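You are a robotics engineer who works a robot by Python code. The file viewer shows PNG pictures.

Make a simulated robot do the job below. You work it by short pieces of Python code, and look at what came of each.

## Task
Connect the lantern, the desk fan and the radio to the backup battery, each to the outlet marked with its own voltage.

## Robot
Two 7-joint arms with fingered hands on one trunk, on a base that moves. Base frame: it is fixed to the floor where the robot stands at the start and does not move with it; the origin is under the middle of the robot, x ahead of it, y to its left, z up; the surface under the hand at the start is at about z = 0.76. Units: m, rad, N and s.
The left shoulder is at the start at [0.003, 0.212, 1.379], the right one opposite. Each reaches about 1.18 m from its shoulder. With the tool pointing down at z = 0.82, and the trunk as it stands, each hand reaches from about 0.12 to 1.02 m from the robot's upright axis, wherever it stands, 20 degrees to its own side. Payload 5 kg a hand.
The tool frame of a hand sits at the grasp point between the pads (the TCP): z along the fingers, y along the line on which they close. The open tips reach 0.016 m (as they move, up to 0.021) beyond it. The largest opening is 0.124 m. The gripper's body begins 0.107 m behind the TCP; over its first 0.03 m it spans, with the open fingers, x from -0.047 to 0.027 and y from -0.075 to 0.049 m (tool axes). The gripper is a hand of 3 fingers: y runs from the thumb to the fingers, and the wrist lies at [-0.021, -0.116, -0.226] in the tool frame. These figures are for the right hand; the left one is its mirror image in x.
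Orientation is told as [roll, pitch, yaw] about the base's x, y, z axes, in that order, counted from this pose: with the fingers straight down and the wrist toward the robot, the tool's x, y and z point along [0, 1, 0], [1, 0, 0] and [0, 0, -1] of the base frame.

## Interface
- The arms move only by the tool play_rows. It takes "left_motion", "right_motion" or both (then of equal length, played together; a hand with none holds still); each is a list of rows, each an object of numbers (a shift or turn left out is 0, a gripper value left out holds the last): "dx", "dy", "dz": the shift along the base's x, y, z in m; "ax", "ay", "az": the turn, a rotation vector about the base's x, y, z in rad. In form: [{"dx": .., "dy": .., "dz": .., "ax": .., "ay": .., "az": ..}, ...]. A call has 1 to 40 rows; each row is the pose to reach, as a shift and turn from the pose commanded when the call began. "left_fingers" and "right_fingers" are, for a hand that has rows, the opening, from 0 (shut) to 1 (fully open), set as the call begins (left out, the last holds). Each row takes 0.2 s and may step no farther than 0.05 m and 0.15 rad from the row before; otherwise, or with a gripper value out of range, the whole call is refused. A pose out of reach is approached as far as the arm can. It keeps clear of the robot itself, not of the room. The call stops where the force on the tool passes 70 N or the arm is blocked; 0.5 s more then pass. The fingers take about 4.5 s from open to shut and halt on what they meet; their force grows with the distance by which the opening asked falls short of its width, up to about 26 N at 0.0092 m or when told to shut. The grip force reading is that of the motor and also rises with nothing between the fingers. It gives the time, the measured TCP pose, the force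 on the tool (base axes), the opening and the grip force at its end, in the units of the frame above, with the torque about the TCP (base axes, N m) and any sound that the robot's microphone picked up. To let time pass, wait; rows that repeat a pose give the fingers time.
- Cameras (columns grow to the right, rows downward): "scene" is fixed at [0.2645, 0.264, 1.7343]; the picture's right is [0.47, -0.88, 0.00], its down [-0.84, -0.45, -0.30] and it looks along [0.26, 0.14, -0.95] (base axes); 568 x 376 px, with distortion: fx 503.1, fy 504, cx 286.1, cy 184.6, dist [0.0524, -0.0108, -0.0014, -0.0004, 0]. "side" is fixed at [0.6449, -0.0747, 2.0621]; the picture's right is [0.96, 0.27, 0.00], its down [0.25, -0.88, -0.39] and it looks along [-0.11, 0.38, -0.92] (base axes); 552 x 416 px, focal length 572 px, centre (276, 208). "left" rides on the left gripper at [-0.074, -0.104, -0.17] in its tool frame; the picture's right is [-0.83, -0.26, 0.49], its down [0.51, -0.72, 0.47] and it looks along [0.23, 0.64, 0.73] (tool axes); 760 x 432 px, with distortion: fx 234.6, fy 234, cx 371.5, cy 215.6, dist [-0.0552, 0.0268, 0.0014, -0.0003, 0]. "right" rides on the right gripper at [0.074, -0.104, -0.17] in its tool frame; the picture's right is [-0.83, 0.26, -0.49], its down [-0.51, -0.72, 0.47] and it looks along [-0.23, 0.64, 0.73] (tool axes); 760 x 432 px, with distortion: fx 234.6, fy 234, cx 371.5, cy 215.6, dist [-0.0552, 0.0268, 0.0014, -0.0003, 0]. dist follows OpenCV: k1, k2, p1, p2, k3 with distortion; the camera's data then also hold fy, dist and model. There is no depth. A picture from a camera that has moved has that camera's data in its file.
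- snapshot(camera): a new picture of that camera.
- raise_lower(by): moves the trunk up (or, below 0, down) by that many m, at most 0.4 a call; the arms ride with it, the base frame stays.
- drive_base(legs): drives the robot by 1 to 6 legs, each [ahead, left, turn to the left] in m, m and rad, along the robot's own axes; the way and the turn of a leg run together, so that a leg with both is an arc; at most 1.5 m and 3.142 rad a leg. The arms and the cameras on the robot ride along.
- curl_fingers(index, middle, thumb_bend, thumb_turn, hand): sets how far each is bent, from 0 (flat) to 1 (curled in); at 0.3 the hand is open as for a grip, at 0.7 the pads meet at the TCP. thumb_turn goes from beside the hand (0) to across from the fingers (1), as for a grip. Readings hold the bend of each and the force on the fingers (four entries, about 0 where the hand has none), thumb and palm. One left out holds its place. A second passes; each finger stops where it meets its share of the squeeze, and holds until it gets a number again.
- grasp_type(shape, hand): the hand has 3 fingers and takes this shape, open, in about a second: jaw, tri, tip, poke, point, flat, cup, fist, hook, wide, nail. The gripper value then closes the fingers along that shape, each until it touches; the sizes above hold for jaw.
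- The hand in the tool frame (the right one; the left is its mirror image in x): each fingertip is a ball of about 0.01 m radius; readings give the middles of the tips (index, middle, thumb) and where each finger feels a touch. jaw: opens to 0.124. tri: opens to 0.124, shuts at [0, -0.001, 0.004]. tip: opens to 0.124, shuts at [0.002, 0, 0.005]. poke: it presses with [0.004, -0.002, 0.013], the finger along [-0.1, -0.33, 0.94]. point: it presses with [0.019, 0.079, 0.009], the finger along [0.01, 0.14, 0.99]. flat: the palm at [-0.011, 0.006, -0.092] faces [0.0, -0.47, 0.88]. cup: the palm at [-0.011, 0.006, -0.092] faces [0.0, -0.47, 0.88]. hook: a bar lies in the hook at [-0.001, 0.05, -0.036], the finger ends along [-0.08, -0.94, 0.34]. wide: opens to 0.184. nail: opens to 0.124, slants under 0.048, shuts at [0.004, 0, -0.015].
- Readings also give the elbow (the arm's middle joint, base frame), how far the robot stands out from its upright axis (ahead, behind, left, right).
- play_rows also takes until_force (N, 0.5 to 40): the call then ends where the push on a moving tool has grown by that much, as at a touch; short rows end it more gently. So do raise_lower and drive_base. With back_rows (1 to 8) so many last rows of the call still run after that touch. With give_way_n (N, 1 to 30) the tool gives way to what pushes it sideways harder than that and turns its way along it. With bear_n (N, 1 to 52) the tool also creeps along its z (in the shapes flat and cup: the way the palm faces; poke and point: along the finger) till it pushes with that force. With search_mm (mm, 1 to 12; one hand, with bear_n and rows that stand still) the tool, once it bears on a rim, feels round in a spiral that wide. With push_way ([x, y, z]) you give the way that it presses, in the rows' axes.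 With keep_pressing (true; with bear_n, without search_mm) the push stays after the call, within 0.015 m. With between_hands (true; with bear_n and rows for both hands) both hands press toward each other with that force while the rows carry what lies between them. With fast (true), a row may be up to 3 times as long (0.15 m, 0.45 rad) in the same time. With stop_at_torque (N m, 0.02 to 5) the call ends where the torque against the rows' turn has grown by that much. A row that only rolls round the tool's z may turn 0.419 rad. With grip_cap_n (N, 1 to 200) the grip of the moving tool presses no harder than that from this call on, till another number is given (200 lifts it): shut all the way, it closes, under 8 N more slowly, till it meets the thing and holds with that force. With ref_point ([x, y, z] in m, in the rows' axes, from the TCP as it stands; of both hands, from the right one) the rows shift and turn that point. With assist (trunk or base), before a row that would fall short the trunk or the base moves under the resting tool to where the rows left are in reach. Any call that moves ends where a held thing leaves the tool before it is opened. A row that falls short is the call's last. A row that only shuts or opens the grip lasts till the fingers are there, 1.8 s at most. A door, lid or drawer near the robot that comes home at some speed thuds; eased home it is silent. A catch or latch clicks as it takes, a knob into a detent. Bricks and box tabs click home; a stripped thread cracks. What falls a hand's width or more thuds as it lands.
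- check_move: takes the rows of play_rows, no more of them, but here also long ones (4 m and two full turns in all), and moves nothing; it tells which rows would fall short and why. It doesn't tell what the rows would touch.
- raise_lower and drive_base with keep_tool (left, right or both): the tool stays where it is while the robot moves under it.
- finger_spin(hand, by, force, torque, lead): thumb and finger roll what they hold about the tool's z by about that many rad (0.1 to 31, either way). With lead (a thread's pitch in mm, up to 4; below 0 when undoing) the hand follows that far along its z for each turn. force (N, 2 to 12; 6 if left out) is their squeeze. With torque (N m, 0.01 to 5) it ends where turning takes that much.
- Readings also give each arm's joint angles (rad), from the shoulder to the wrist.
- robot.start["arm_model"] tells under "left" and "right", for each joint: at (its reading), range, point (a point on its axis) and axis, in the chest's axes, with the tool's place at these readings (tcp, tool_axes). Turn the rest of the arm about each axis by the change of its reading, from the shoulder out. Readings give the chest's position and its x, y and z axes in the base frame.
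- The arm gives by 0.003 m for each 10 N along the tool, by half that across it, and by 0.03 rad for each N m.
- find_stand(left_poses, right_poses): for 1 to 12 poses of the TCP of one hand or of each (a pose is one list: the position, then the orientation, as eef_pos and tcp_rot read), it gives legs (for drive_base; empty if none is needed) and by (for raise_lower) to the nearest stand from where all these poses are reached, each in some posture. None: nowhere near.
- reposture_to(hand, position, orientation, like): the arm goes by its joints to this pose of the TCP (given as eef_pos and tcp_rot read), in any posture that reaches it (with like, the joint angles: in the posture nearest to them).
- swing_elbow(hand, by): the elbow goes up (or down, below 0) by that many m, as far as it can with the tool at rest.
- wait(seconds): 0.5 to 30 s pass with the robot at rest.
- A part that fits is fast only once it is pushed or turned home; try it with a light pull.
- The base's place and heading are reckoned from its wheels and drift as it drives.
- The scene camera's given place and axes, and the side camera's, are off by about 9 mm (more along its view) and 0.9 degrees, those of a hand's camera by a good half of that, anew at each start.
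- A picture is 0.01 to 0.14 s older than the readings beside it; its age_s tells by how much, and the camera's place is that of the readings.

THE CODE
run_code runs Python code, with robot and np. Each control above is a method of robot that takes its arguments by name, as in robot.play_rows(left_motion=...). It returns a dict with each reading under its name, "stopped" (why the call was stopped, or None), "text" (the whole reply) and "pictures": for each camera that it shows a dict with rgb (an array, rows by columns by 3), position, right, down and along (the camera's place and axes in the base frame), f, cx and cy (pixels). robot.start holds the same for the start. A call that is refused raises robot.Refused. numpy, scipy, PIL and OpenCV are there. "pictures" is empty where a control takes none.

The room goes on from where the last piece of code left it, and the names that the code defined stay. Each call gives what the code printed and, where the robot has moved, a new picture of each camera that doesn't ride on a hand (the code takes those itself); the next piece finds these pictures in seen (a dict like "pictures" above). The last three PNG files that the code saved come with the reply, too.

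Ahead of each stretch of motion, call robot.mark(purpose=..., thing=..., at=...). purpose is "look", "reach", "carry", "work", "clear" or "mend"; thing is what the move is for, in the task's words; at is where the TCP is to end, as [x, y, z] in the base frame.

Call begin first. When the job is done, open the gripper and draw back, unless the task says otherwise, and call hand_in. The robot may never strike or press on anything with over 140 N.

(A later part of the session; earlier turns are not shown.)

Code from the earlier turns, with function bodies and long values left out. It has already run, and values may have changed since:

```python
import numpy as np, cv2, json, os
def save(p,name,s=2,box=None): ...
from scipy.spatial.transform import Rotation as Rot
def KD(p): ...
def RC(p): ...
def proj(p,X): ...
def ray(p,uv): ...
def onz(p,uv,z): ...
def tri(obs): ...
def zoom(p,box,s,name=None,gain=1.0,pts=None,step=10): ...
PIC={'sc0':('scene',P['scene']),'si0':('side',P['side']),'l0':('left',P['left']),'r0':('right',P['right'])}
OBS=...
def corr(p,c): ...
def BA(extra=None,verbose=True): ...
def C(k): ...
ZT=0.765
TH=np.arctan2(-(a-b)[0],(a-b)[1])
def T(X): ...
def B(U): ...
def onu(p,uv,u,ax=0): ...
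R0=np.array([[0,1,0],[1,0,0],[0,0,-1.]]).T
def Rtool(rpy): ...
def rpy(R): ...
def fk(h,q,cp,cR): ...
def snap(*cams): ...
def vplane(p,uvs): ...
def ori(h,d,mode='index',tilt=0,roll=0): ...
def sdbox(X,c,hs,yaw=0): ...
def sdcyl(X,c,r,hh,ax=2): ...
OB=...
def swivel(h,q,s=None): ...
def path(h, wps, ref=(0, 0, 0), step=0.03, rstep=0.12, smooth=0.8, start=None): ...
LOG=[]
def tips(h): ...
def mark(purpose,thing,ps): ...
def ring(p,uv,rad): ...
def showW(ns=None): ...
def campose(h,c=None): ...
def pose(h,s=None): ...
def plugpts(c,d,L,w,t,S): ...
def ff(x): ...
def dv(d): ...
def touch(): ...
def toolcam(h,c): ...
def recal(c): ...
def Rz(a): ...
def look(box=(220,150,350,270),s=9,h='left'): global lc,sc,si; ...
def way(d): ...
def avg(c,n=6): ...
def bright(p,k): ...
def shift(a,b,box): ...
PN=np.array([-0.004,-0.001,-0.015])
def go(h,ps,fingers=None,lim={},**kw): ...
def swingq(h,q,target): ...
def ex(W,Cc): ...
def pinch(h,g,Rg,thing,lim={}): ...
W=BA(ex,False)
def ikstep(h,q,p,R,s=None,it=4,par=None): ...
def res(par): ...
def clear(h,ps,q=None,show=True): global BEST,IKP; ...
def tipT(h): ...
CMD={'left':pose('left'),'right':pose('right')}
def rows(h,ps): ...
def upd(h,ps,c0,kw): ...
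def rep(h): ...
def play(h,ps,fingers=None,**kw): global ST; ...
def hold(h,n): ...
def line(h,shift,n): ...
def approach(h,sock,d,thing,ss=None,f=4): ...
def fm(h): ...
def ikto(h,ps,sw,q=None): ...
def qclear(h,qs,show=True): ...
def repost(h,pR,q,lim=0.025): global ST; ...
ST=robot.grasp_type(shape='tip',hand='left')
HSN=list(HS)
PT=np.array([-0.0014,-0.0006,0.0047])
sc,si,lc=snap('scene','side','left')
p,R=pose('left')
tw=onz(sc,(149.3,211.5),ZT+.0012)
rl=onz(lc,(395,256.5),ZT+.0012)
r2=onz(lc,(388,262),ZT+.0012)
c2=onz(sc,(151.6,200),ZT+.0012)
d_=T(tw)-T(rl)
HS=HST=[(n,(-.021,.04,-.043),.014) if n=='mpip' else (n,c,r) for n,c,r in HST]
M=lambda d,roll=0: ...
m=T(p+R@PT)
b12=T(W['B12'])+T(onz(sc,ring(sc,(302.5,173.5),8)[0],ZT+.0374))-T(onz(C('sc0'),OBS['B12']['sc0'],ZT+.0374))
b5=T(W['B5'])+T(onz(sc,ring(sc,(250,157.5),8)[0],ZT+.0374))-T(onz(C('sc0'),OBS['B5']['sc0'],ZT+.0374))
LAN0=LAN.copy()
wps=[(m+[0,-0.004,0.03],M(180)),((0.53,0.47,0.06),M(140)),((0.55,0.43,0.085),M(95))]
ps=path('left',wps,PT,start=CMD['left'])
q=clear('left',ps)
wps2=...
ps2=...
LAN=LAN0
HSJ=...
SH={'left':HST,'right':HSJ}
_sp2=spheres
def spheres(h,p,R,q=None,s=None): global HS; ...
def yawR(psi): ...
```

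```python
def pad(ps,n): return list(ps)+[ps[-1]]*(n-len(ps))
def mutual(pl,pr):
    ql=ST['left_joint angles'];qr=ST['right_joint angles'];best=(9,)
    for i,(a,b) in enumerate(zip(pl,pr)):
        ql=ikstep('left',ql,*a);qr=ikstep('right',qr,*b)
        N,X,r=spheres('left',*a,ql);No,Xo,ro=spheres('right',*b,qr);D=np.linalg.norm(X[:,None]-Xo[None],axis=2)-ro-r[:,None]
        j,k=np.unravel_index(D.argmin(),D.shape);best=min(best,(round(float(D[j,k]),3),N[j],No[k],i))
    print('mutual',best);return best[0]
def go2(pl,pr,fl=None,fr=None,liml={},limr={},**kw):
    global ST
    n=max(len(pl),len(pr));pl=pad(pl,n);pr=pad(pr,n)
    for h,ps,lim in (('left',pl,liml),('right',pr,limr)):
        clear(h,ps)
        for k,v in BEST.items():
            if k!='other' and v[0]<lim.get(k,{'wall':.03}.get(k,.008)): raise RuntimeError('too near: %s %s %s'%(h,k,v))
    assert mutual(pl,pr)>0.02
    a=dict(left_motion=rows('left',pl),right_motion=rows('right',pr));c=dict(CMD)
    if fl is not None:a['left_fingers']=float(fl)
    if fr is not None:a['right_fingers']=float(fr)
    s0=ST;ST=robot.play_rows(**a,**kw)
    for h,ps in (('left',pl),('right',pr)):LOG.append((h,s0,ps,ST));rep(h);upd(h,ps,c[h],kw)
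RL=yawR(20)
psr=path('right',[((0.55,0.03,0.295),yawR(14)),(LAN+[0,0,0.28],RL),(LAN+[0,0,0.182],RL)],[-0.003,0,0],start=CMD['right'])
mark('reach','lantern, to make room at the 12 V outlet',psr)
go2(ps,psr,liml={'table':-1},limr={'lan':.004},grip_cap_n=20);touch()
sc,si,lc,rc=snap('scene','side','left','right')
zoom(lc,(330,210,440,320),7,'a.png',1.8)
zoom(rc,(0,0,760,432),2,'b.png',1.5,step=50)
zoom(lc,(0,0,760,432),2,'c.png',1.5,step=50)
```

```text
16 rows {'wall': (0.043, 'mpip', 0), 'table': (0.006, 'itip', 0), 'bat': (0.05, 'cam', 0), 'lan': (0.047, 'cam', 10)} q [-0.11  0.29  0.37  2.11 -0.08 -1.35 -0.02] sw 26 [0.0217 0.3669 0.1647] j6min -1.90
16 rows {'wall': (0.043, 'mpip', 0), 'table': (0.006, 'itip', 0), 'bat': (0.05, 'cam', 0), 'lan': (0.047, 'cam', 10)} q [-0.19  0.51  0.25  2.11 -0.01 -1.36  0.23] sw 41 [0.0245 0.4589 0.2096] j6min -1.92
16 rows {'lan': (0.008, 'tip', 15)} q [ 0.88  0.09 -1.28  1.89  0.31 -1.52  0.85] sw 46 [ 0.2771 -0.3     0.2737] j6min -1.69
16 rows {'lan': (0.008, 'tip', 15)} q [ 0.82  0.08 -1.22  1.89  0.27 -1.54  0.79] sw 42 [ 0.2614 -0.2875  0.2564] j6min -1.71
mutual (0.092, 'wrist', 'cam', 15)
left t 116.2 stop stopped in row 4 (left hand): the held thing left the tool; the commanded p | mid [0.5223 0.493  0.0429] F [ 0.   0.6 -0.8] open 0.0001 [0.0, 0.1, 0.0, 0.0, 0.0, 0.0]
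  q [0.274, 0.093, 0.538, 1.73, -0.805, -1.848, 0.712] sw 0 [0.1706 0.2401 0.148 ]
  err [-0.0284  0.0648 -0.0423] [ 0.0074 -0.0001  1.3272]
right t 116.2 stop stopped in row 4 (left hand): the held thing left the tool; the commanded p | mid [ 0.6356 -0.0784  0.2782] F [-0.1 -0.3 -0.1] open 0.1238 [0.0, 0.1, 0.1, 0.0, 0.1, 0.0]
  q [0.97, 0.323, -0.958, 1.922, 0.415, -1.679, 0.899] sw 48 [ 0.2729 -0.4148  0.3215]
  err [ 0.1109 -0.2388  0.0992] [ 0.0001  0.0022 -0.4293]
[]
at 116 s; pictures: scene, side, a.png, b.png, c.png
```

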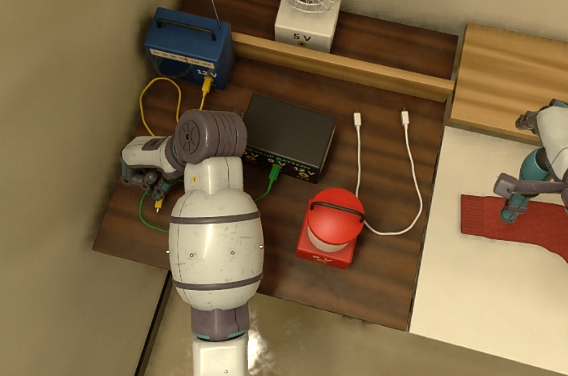

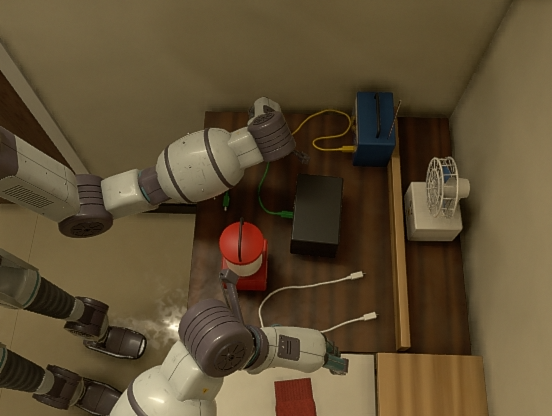

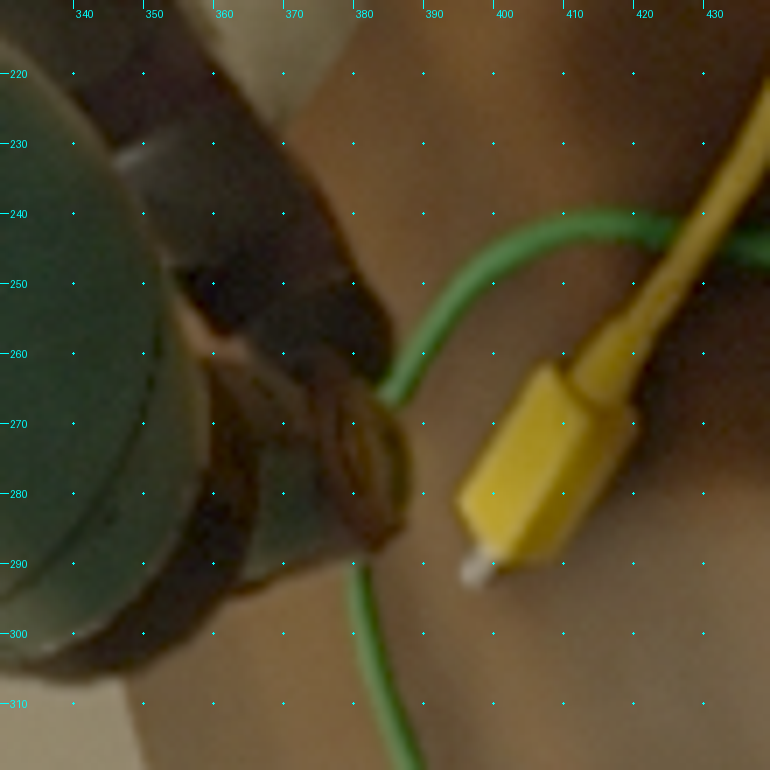

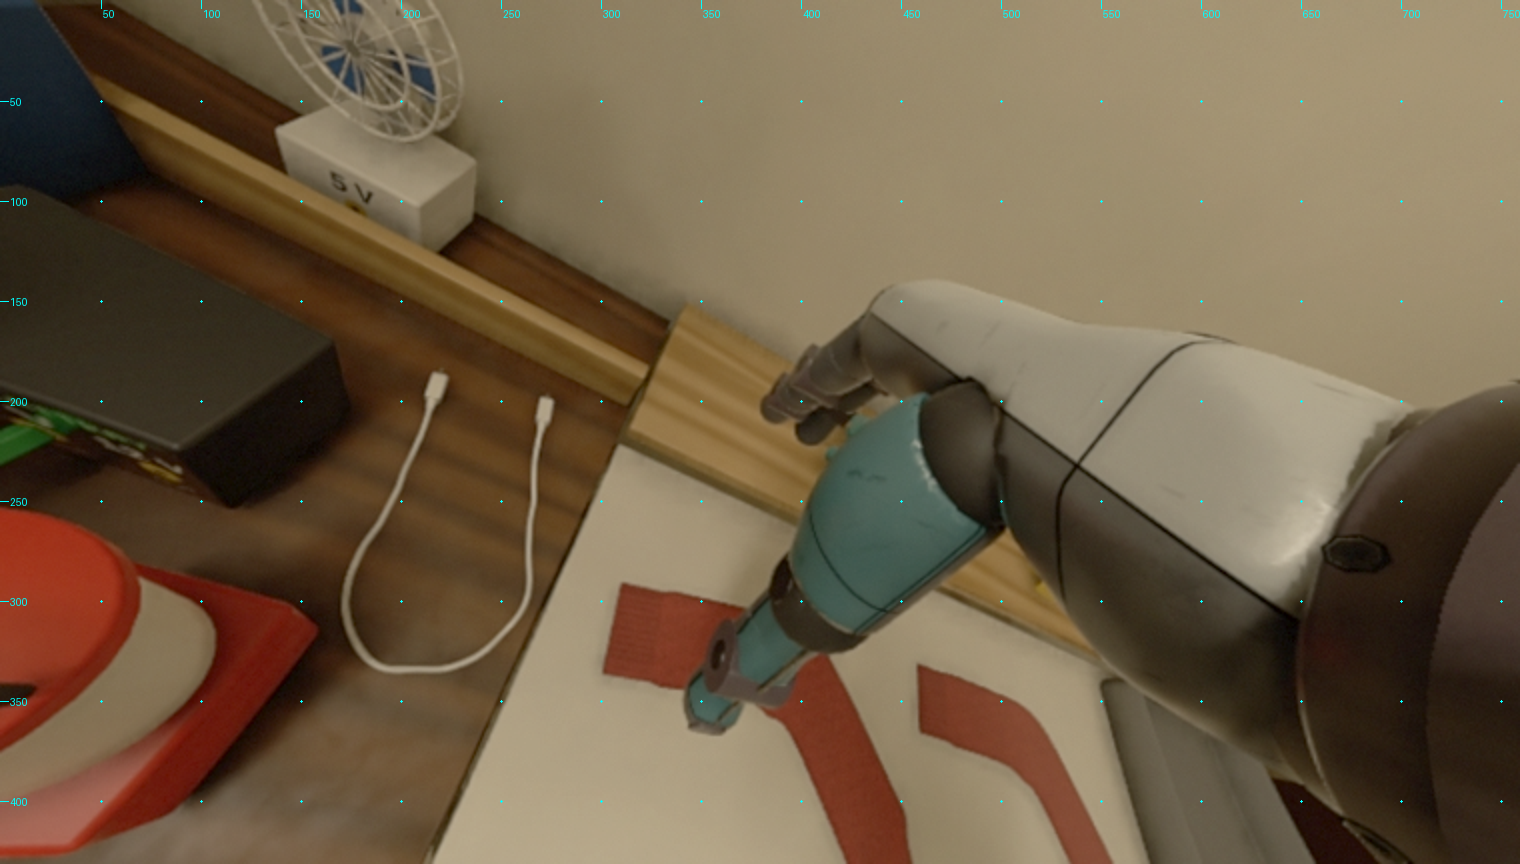

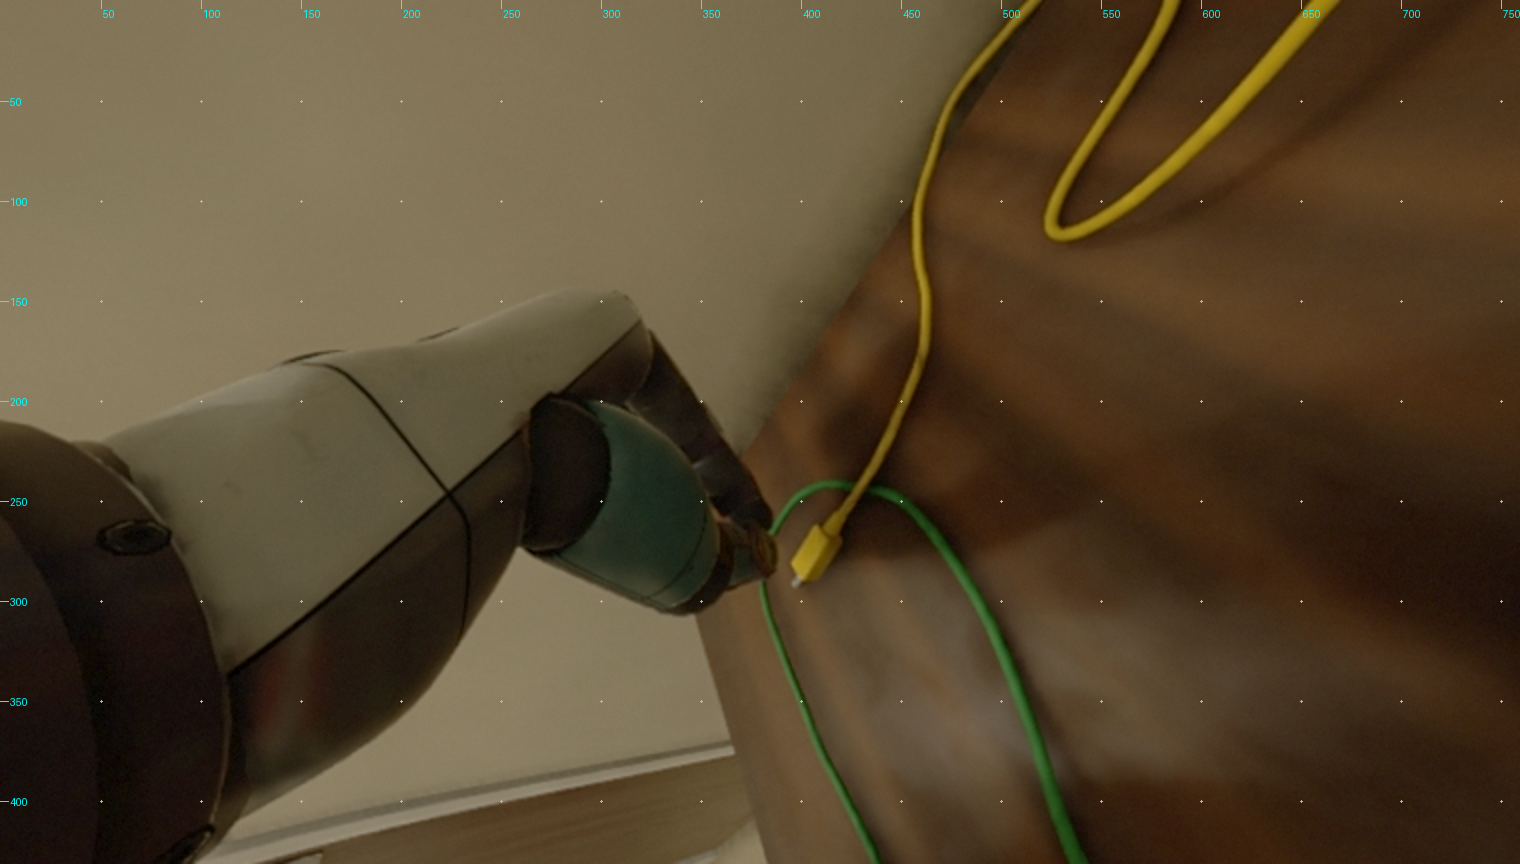

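```python
zoom(sc,(135,180,185,225),16,'a.png',1.6)
yc_=T(onz(lc,(408,276),ZT+.0012));yt=T(onz(lc,(396.5,293),ZT+.0012));yr=T(onz(lc,(420,256),ZT+.0012));d_=yt-yr;dY=np.degrees(np.arctan2(d_[1],d_[0]));print(yc_,yt,yr,dY)
PIC['r1']=('right',rc['raw']);r1=rc
robot.mark(purpose='mend',thing='grip the yellow plug anew',at=[float(x) for x in B(yc_)])
ST=robot.grasp_type(shape='nail',hand='left');rep('left')
HSN=[(n,(-.021,.038,-.043),.014) if n=='mpip' else (n,(-.015,.006,-.046),.012) if n=='mdip' else (n,c,r) for n,c,r in HSN];SH['left']=HSN
M=lambda d,roll=0:ori('left',d,'middle',tilt=27,roll=roll)
RY=M(dY+3);g=yc_*[1,1,0]-0.003*dv(dY)+[0,-0.001,0]
ps=path('left',[(g+[0,0,0.032],RY)],PN,step=0.002,start=CMD['left']);clear('left',ps)
psr=path('right',[((0.55,0.05,0.295),yawR(14)),(LAN+[0,0,0.28],RL),(LAN+[0,0,0.182],RL)],[-0.003,0,0],step=.025,start=CMD['right']);clear('right',psr)
```

```text
[0.516  0.4911 0.0012] [0.4923 0.4882 0.0012] [0.5403 0.4955 0.0012] -171.360015968617
left t 117.1 stop  | mid [0.5211 0.4945 0.0448] F [ 0.6 -0.   0. ] open 0.1102 [0.0, 0.0, 0.0, 0.0, 0.0, 0.1]
  q [0.274, 0.093, 0.538, 1.73, -0.805, -1.85, 0.712] sw 0 [0.1692 0.2401 0.1482]
17 rows {'wall': (0.038, 'ipip', 15), 'table': (0.022, 'itip', 16), 'bat': (0.048, 'cam', 10), 'lan': (0.063, 'fore0.3', 16)} q [ 0.37  0.07  0.63  1.57 -0.9  -1.98  0.93] sw -6 [0.2106 0.2229 0.1594] j6min -1.98
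17 rows {'wall': (0.038, 'ipip', 15), 'table': (0.022, 'itip', 16), 'bat': (0.048, 'cam', 10)} q [ 0.32  0.15  0.54  1.57 -0.78 -2.05  1.01] sw 1 [0.1972 0.2598 0.158 ] j6min -2.05
16 rows {'lan': (0.008, 'tip', 15)} q [ 0.88  0.09 -1.27  1.89  0.31 -1.52  0.84] sw 46 [ 0.2755 -0.2985  0.271 ] j6min -1.70
16 rows {'lan': (0.008, 'tip', 15)} q [ 0.83  0.08 -1.23  1.89  0.28 -1.54  0.79] sw 43 [ 0.2633 -0.2887  0.2574] j6min -1.71
at 117 s; pictures: scene, side, a.png
```

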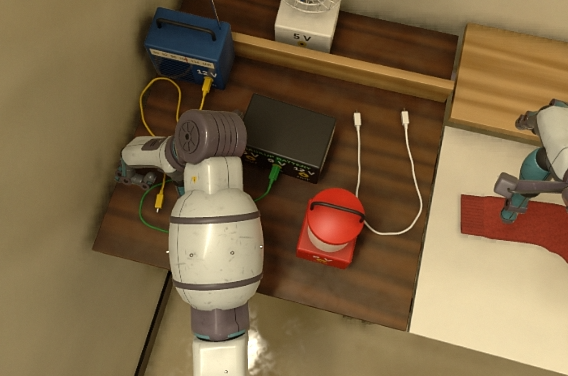

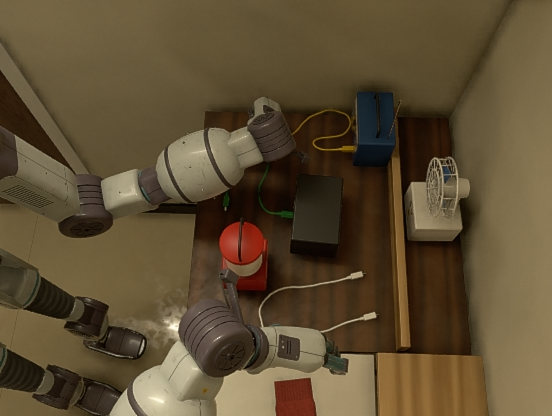

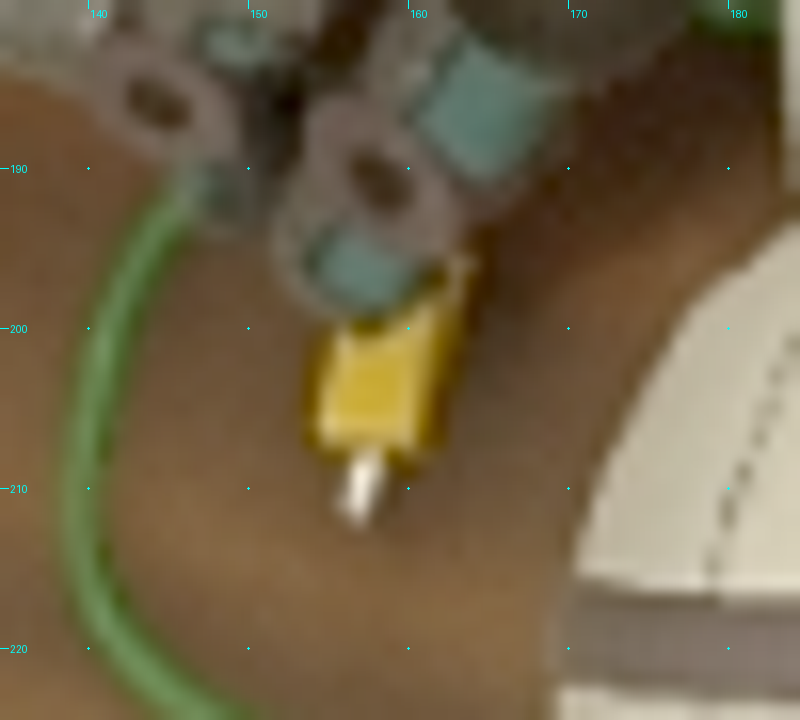

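```python
print(T(onz(sc,(156.7,212.3),ZT+.0012)))
RY=M(-171);ps=path('left',[(g+[0,0,0.028],RY)],PN,step=0.002,start=CMD['left'])
mark('mend','grip the yellow plug anew; right hand to the lantern',ps)
go2(ps,psr,fl=0.19,limr={'lan':.004});touch()
sc,si,lc,rc=snap('scene','side','left','right')
zoom(lc,(330,210,440,320),7,'a.png',1.8,proj(lc,B(np.array([yc_,yt,yr]))))
zoom(rc,(0,0,760,432),2,'b.png',1.5,step=50)
zoom(sc,(100,150,200,230),11,'c.png',1.6)
```

```text
[0.4926 0.4892 0.0012]
18 rows {'wall': (0.039, 'ipip', 17), 'table': (0.018, 'itip', 17), 'bat': (0.042, 'cam', 15), 'lan': (0.064, 'fore0.3', 16)} q [ 0.36  0.07  0.62  1.58 -0.89 -1.96  0.91] sw -5 [0.2036 0.2239 0.1571] j6min -1.96
18 rows {'wall': (0.039, 'ipip', 17), 'table': (0.018, 'itip', 17), 'bat': (0.042, 'cam', 15)} q [ 0.31  0.14  0.54  1.58 -0.78 -2.02  0.98] sw 1 [0.1917 0.2573 0.156 ] j6min -2.02
18 rows {'lan': (0.008, 'tip', 17)} q [ 0.88  0.09 -1.27  1.89  0.31 -1.52  0.84] sw 46 [ 0.2755 -0.2985  0.271 ] j6min -1.70
18 rows {'lan': (0.008, 'tip', 17)} q [ 0.83  0.08 -1.23  1.89  0.28 -1.54  0.79] sw 43 [ 0.2633 -0.2887  0.2574] j6min -1.71
mutual (0.11, 'fore0.3', 'tip', 15)
left t 121.4 stop  | mid [0.518  0.4907 0.0277] F [ 0.4  1.2 -0.5] open 0.0242 [0.0, 0.0, 0.1, 0.1, 0.1, 0.1]
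  q [0.358, 0.066, 0.623, 1.583, -0.892, -1.955, 0.915] sw -6 [0.2028 0.2211 0.1564]
  err [-0.001  -0.0007 -0.0001] [ 0.0008 -0.0018  0.004 ]
right t 121.4 stop  | mid [0.5232 0.1606 0.1795] F [0.5 0.6 0.6] open 0.1238 [0.0, 0.0, 0.0, 0.1, 0.1, 0.1]
  q [0.92, 0.106, -1.307, 1.895, 0.333, -1.506, 0.888] sw 49 [ 0.287  -0.3073  0.2841]
  err [0.0004 0.0007 0.0005] [ 0.0024 -0.0009 -0.001 ]
[]
at 121 s; pictures: scene, side, a.png, b.png, c.png
```

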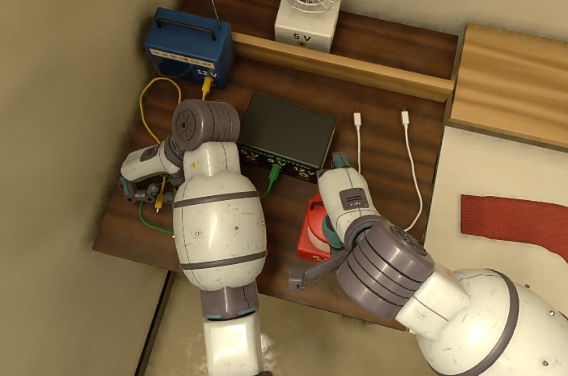

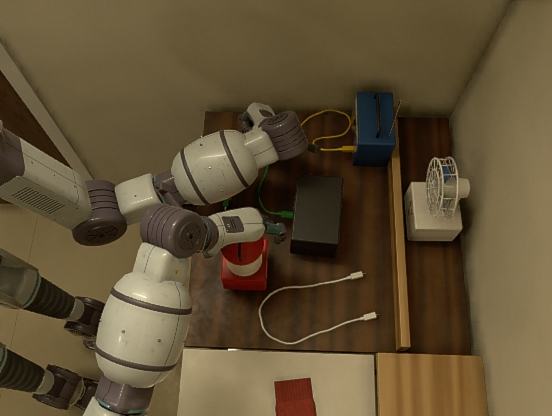

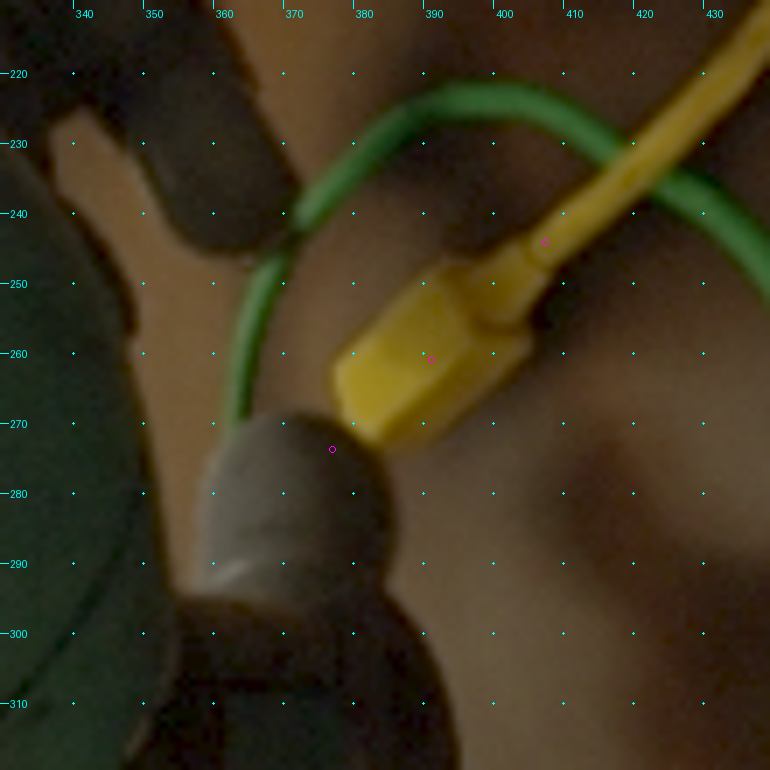

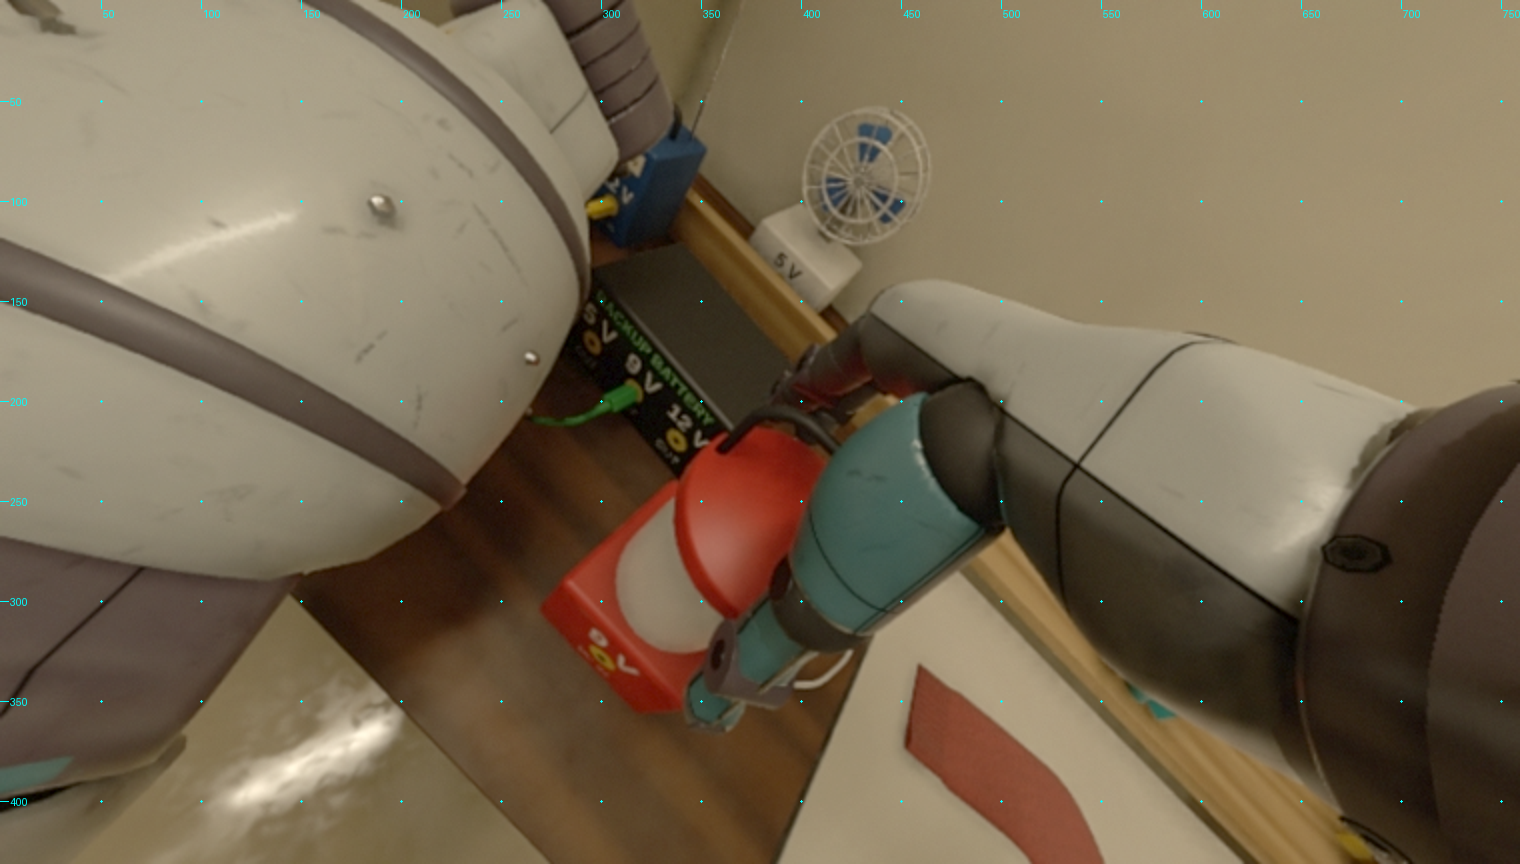

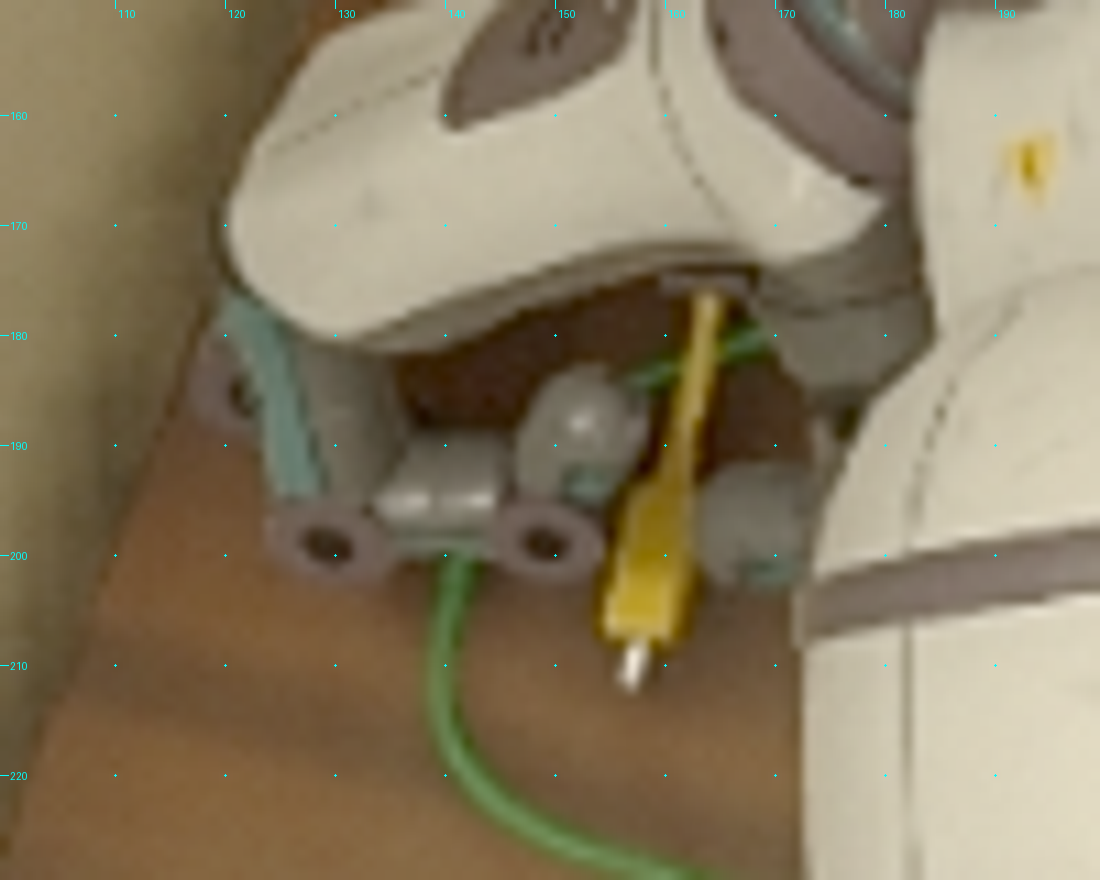

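```python
PIC['r2']=('right',rc['raw']);r2=rc
p,R=pose('left');m=T(p+R@PN)
for z in (.06,.07):
    for n,uv in (('mpip',(130,202.2)),('mdip',(149,202.5)),('mpipc',(129.3,199)),('mdipc',(148.8,198.8))):
        X=onz(sc,uv,ZT+z);print(z,n,(T(X)-m)@Rz(-171),(X-p)@R)
```

```text
0.06 mpip [ 0.0236 -0.0394  0.0321] [ 0.0314  0.0385 -0.033 ]
0.06 mdip [ 0.0208 -0.0043  0.0321] [ 0.0291  0.0034 -0.0342]
0.06 mpipc [ 0.0176 -0.0418  0.0321] [ 0.0261  0.0409 -0.0357]
0.06 mdipc [ 0.0138 -0.0059  0.0321] [ 0.0228  0.005  -0.0374]
0.07 mpip [ 0.026  -0.036   0.0421] [ 0.0381  0.0351 -0.0409]
0.07 mdip [ 0.0232 -0.0013  0.0421] [ 0.0357  0.0004 -0.0421]
0.07 mpipc [ 0.0201 -0.0384  0.0421] [ 0.0328  0.0375 -0.0435]
0.07 mdipc [ 0.0162 -0.0029  0.0421] [ 0.0295  0.002  -0.0452]
at 121 s; pictures: none, as the robot has not moved
```

```python
HSN=[(n,(-.022,.036,-.041),.015) if n=='mpip' else (n,(-.018,.003,-.046),.015) if n=='mdip' else (n,c,r) for n,c,r in HSN];SH['left']=HSN
M=lambda d,roll=0,tilt=33:ori('left',d,'middle',tilt=tilt,roll=roll)
b9=(b5+b12)/2
OB['plug9']=lambda X:sdbox(X,b9-0.019*dv(-4),[.019,.004,.004],-4)-.0035
RY=M(-172);g=yc_*[1,1,0]-0.005*dv(dY)
ps=path('left',[(g+[0,0,0.015],RY),(g+[0,0,0.005],RY)],PN,step=0.01,start=CMD['left']);q=clear('left',ps)
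print(robot.check_move(left_motion=rows('left',ps))['text'])
for sh in ([-0.028,-0.024,0],[-0.02,-0.032,0]):
    LAN=LAN0+sh
    for roll in (-8,-14):
        for s_ in (.0295+.012,.0295+.003,.019):
            R_=M(0,roll);p_=B(b12-s_*dv(-4)+[0,0,.003])-R_@PN;N,X,r_=spheres('left',p_,R_)
            print(sh,roll,round(s_,3),{k:(round(float((OB[k](X)-r_).min()),3),N[(OB[k](X)-r_).argmin()]) for k in('lan','bat','plug9')})
LAN=LAN0
```

```text
4 rows {'wall': (0.037, 'ipip', 1), 'table': (-0.005, 'itip', 3), 'bat': (0.022, 'cam', 3), 'lan': (0.062, 'fore0.3', 3)} q [ 0.38  0.1   0.61  1.46 -0.91 -1.96  0.9 ] sw -5 [0.2172 0.2319 0.1618] j6min -1.98
4 rows {'wall': (0.037, 'ipip', 1), 'table': (-0.005, 'itip', 3), 'bat': (0.022, 'cam', 3), 'lan': (0.065, 'fore0.3', 0)} q [ 0.36  0.13  0.56  1.46 -0.85 -2.    0.93] sw -1 [0.2113 0.2484 0.161 ] j6min -2.00
every row is in reach
left fingertips at the last pose, as now bent (base frame): [[0.377, 0.625, 0.769], [0.395, 0.604, 0.815], [0.394, 0.583, 0.772]]
[-0.028, -0.024, 0] -8 0.041 {'lan': (0.005, 'imcp'), 'bat': (0.022, 'mpip'), 'plug9': (0.005, 'tip')}
[-0.028, -0.024, 0] -8 0.033 {'lan': (0.006, 'imcp'), 'bat': (0.014, 'mpip'), 'plug9': (0.001, 'tip')}
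[-0.028, -0.024, 0] -8 0.019 {'lan': (0.012, 'imcp'), 'bat': (0.003, 'mpip'), 'plug9': (0.001, 'tip')}
[-0.028, -0.024, 0] -14 0.041 {'lan': (-0.001, 'imcp'), 'bat': (0.023, 'mpip'), 'plug9': (0.009, 'tip')}
[-0.028, -0.024, 0] -14 0.033 {'lan': (0.0, 'imcp'), 'bat': (0.015, 'mpip'), 'plug9': (0.006, 'tip')}
[-0.028, -0.024, 0] -14 0.019 {'lan': (0.009, 'imcp'), 'bat': (0.005, 'mpip'), 'plug9': (0.006, 'tip')}
[-0.02, -0.032, 0] -8 0.041 {'lan': (0.001, 'ipip'), 'bat': (0.022, 'mpip'), 'plug9': (0.005, 'tip')}
[-0.02, -0.032, 0] -8 0.033 {'lan': (0.008, 'imcp'), 'bat': (0.014, 'mpip'), 'plug9': (0.001, 'tip')}
[-0.02, -0.032, 0] -8 0.019 {'lan': (0.01, 'imcp'), 'bat': (0.003, 'mpip'), 'plug9': (0.001, 'tip')}
[-0.02, -0.032, 0] -14 0.041 {'lan': (0.001, 'imcp'), 'bat': (0.023, 'mpip'), 'plug9': (0.009, 'tip')}
[-0.02, -0.032, 0] -14 0.033 {'lan': (0.001, 'imcp'), 'bat': (0.015, 'mpip'), 'plug9': (0.006, 'tip')}
[-0.02, -0.032, 0] -14 0.019 {'lan': (0.004, 'imcp'), 'bat': (0.005, 'mpip'), 'plug9': (0.006, 'tip')}
at 121 s; pictures: scene, side
```

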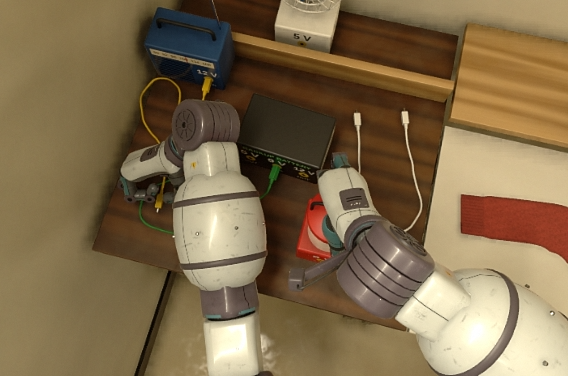

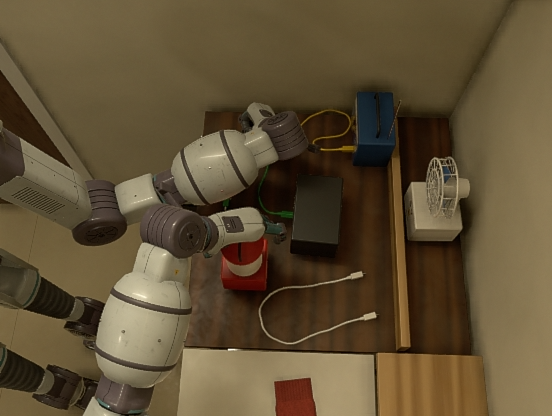

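```python
import inspect
sc,si,le,ri=snap('scene','side','left','right')
zoom(sc,(0,0,568,376),2,'a.png');zoom(si,(0,0,552,416),2,'b.png');zoom(le,(0,0,760,432),2,'c.png')
print(HSN);print(HSJ)
```

```text
[('itip', (0.005, 0.013, -0.015), 0.0095), ('idip', (0.005, 0.032, -0.028), 0.012), ('ipip', (0.005, 0.054, -0.047), 0.014), ('imcp', (0.002, 0.032, -0.098), 0.017), ('mtip', (-0.013, -0.005, -0.06), 0.011), ('mdip', (-0.018, 0.003, -0.046), 0.015), ('mpip', (-0.022, 0.036, -0.041), 0.015), ('mmcp', (-0.022, 0.033, -0.098), 0.017), ('ttip', (0.003, -0.016, -0.016), 0.0095), ('tip', (0.003, -0.044, -0.028), 0.015), ('tmcp', (0.003, -0.05, -0.062), 0.017), ('tb', (0.003, -0.045, -0.095), 0.023), ('palm', (-0.011, 0.01, -0.115), 0.03), ('palm2', (-0.014, -0.03, -0.135), 0.034), ('ring', (-0.021, -0.075, -0.172), 0.04), ('cam', (0.078, -0.114, -0.182), 0.021), ('camarm', (0.04, -0.095, -0.177), 0.012)]
[('itip', (0.009, 0.071, 0.004), 0.0105), ('idip', (0.009, 0.069, -0.02), 0.012), ('ipip', (0.008, 0.06, -0.048), 0.014), ('imcp', (0.002, 0.032, -0.098), 0.017), ('mtip', (-0.016, 0.072, 0.005), 0.0105), ('mdip', (-0.017, 0.069, -0.02), 0.012), ('mpip', (-0.019, 0.06, -0.048), 0.014), ('mmcp', (-0.022, 0.033, -0.098), 0.017), ('ttip', (0, -0.072, 0.002), 0.0105), ('tip', (0, -0.068, -0.028), 0.015), ('tmcp', (0.002, -0.058, -0.062), 0.017), ('tb', (0.003, -0.045, -0.095), 0.023), ('palm', (-0.011, 0.01, -0.115), 0.03), ('palm2', (-0.014, -0.03, -0.135), 0.034), ('ring', (-0.021, -0.075, -0.172), 0.04), ('cam', (0.078, -0.114, -0.182), 0.021), ('camarm', (0.04, -0.095, -0.177), 0.012)]
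at 121 s; pictures: a.png, b.png, c.png
```

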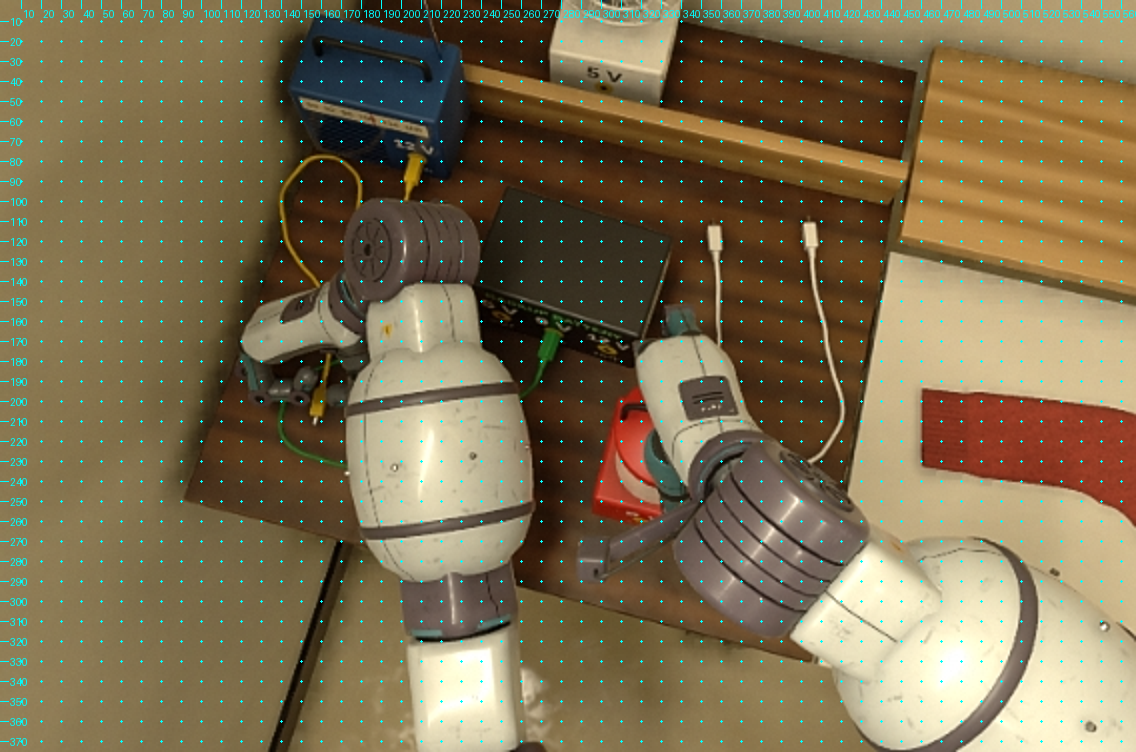

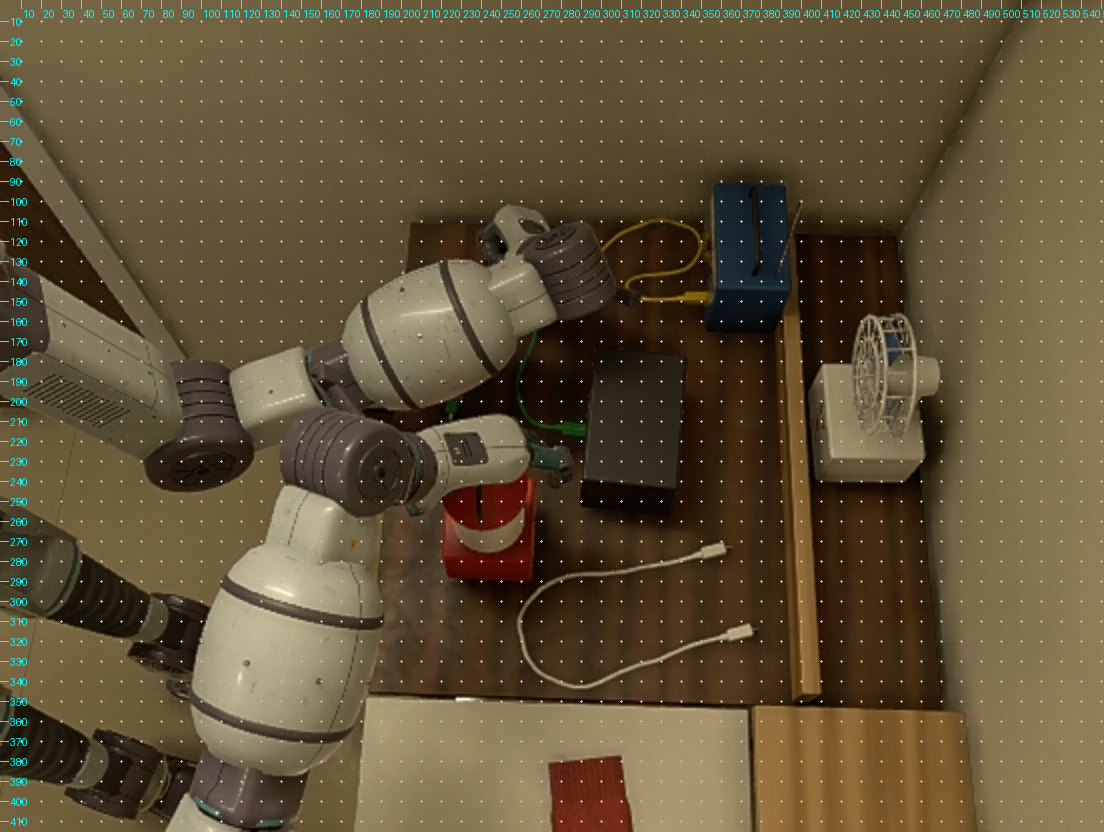

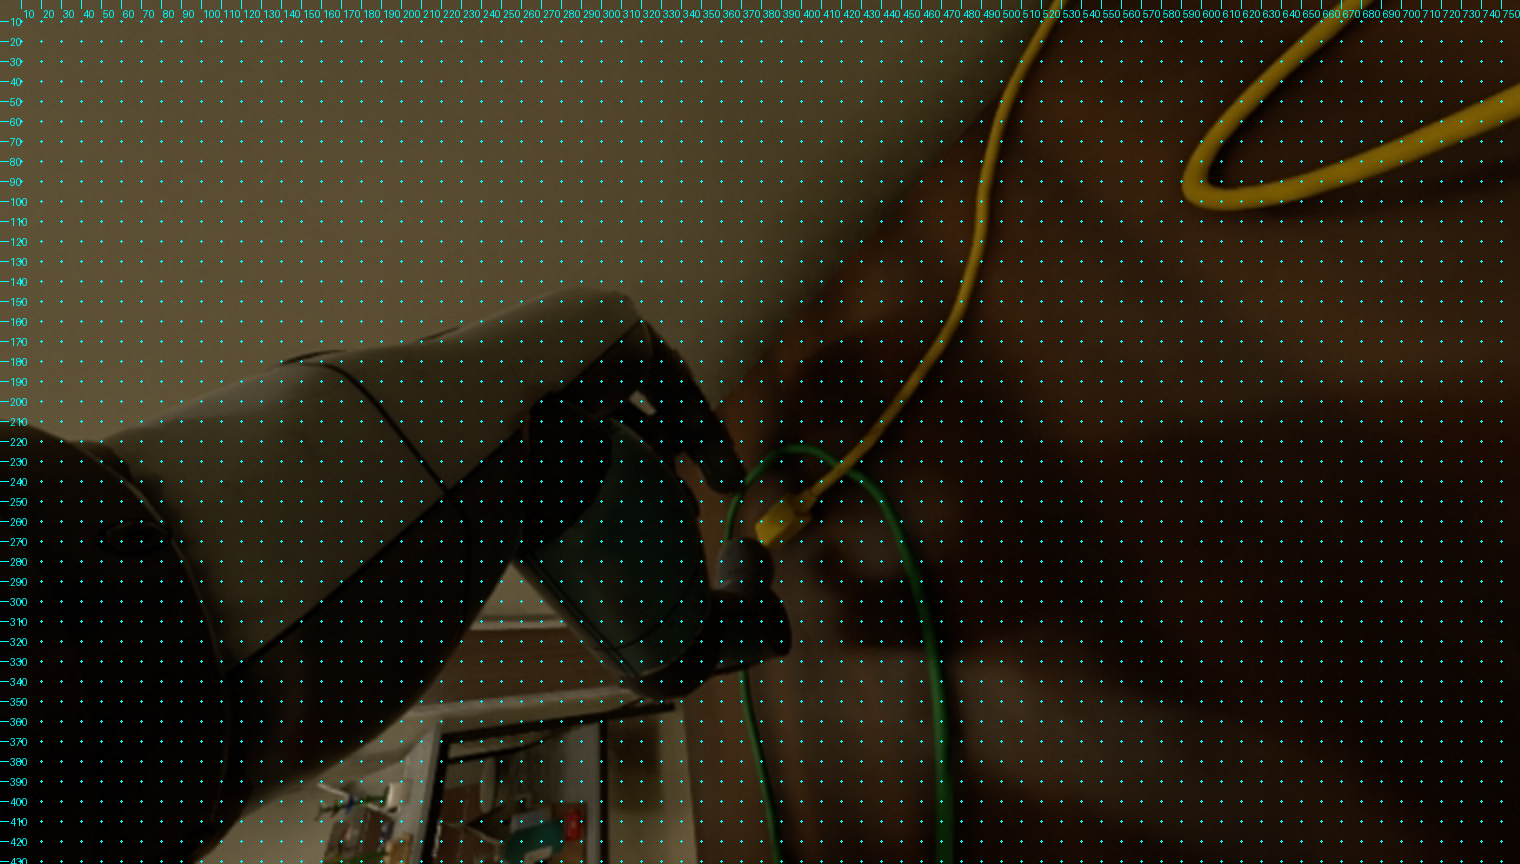

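```python
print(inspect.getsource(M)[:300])
sa=avg('side');ca=avg('scene');la=avg('left')
zoom(sa,(370,130,500,270),8,'a.png',gain=1.5)
zoom(la,(355,205,455,290),12,'b.png',gain=2.2)
zoom(ca,(240,0,360,80),10,'c.png',gain=1.4)
for uv,z in [((468,187),.18),((449,118),-.0045),((471,356),-.0045),((461,226),.079),((452,240),-.0045)]:
    print(uv,T(onz(sa,uv,ZT+z)))
```

```text
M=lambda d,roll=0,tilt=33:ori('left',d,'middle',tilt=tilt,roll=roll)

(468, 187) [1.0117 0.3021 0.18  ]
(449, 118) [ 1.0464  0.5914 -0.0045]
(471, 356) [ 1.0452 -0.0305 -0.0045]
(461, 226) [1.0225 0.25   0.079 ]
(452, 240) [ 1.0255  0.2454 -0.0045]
at 121 s; pictures: a.png, b.png, c.png
```

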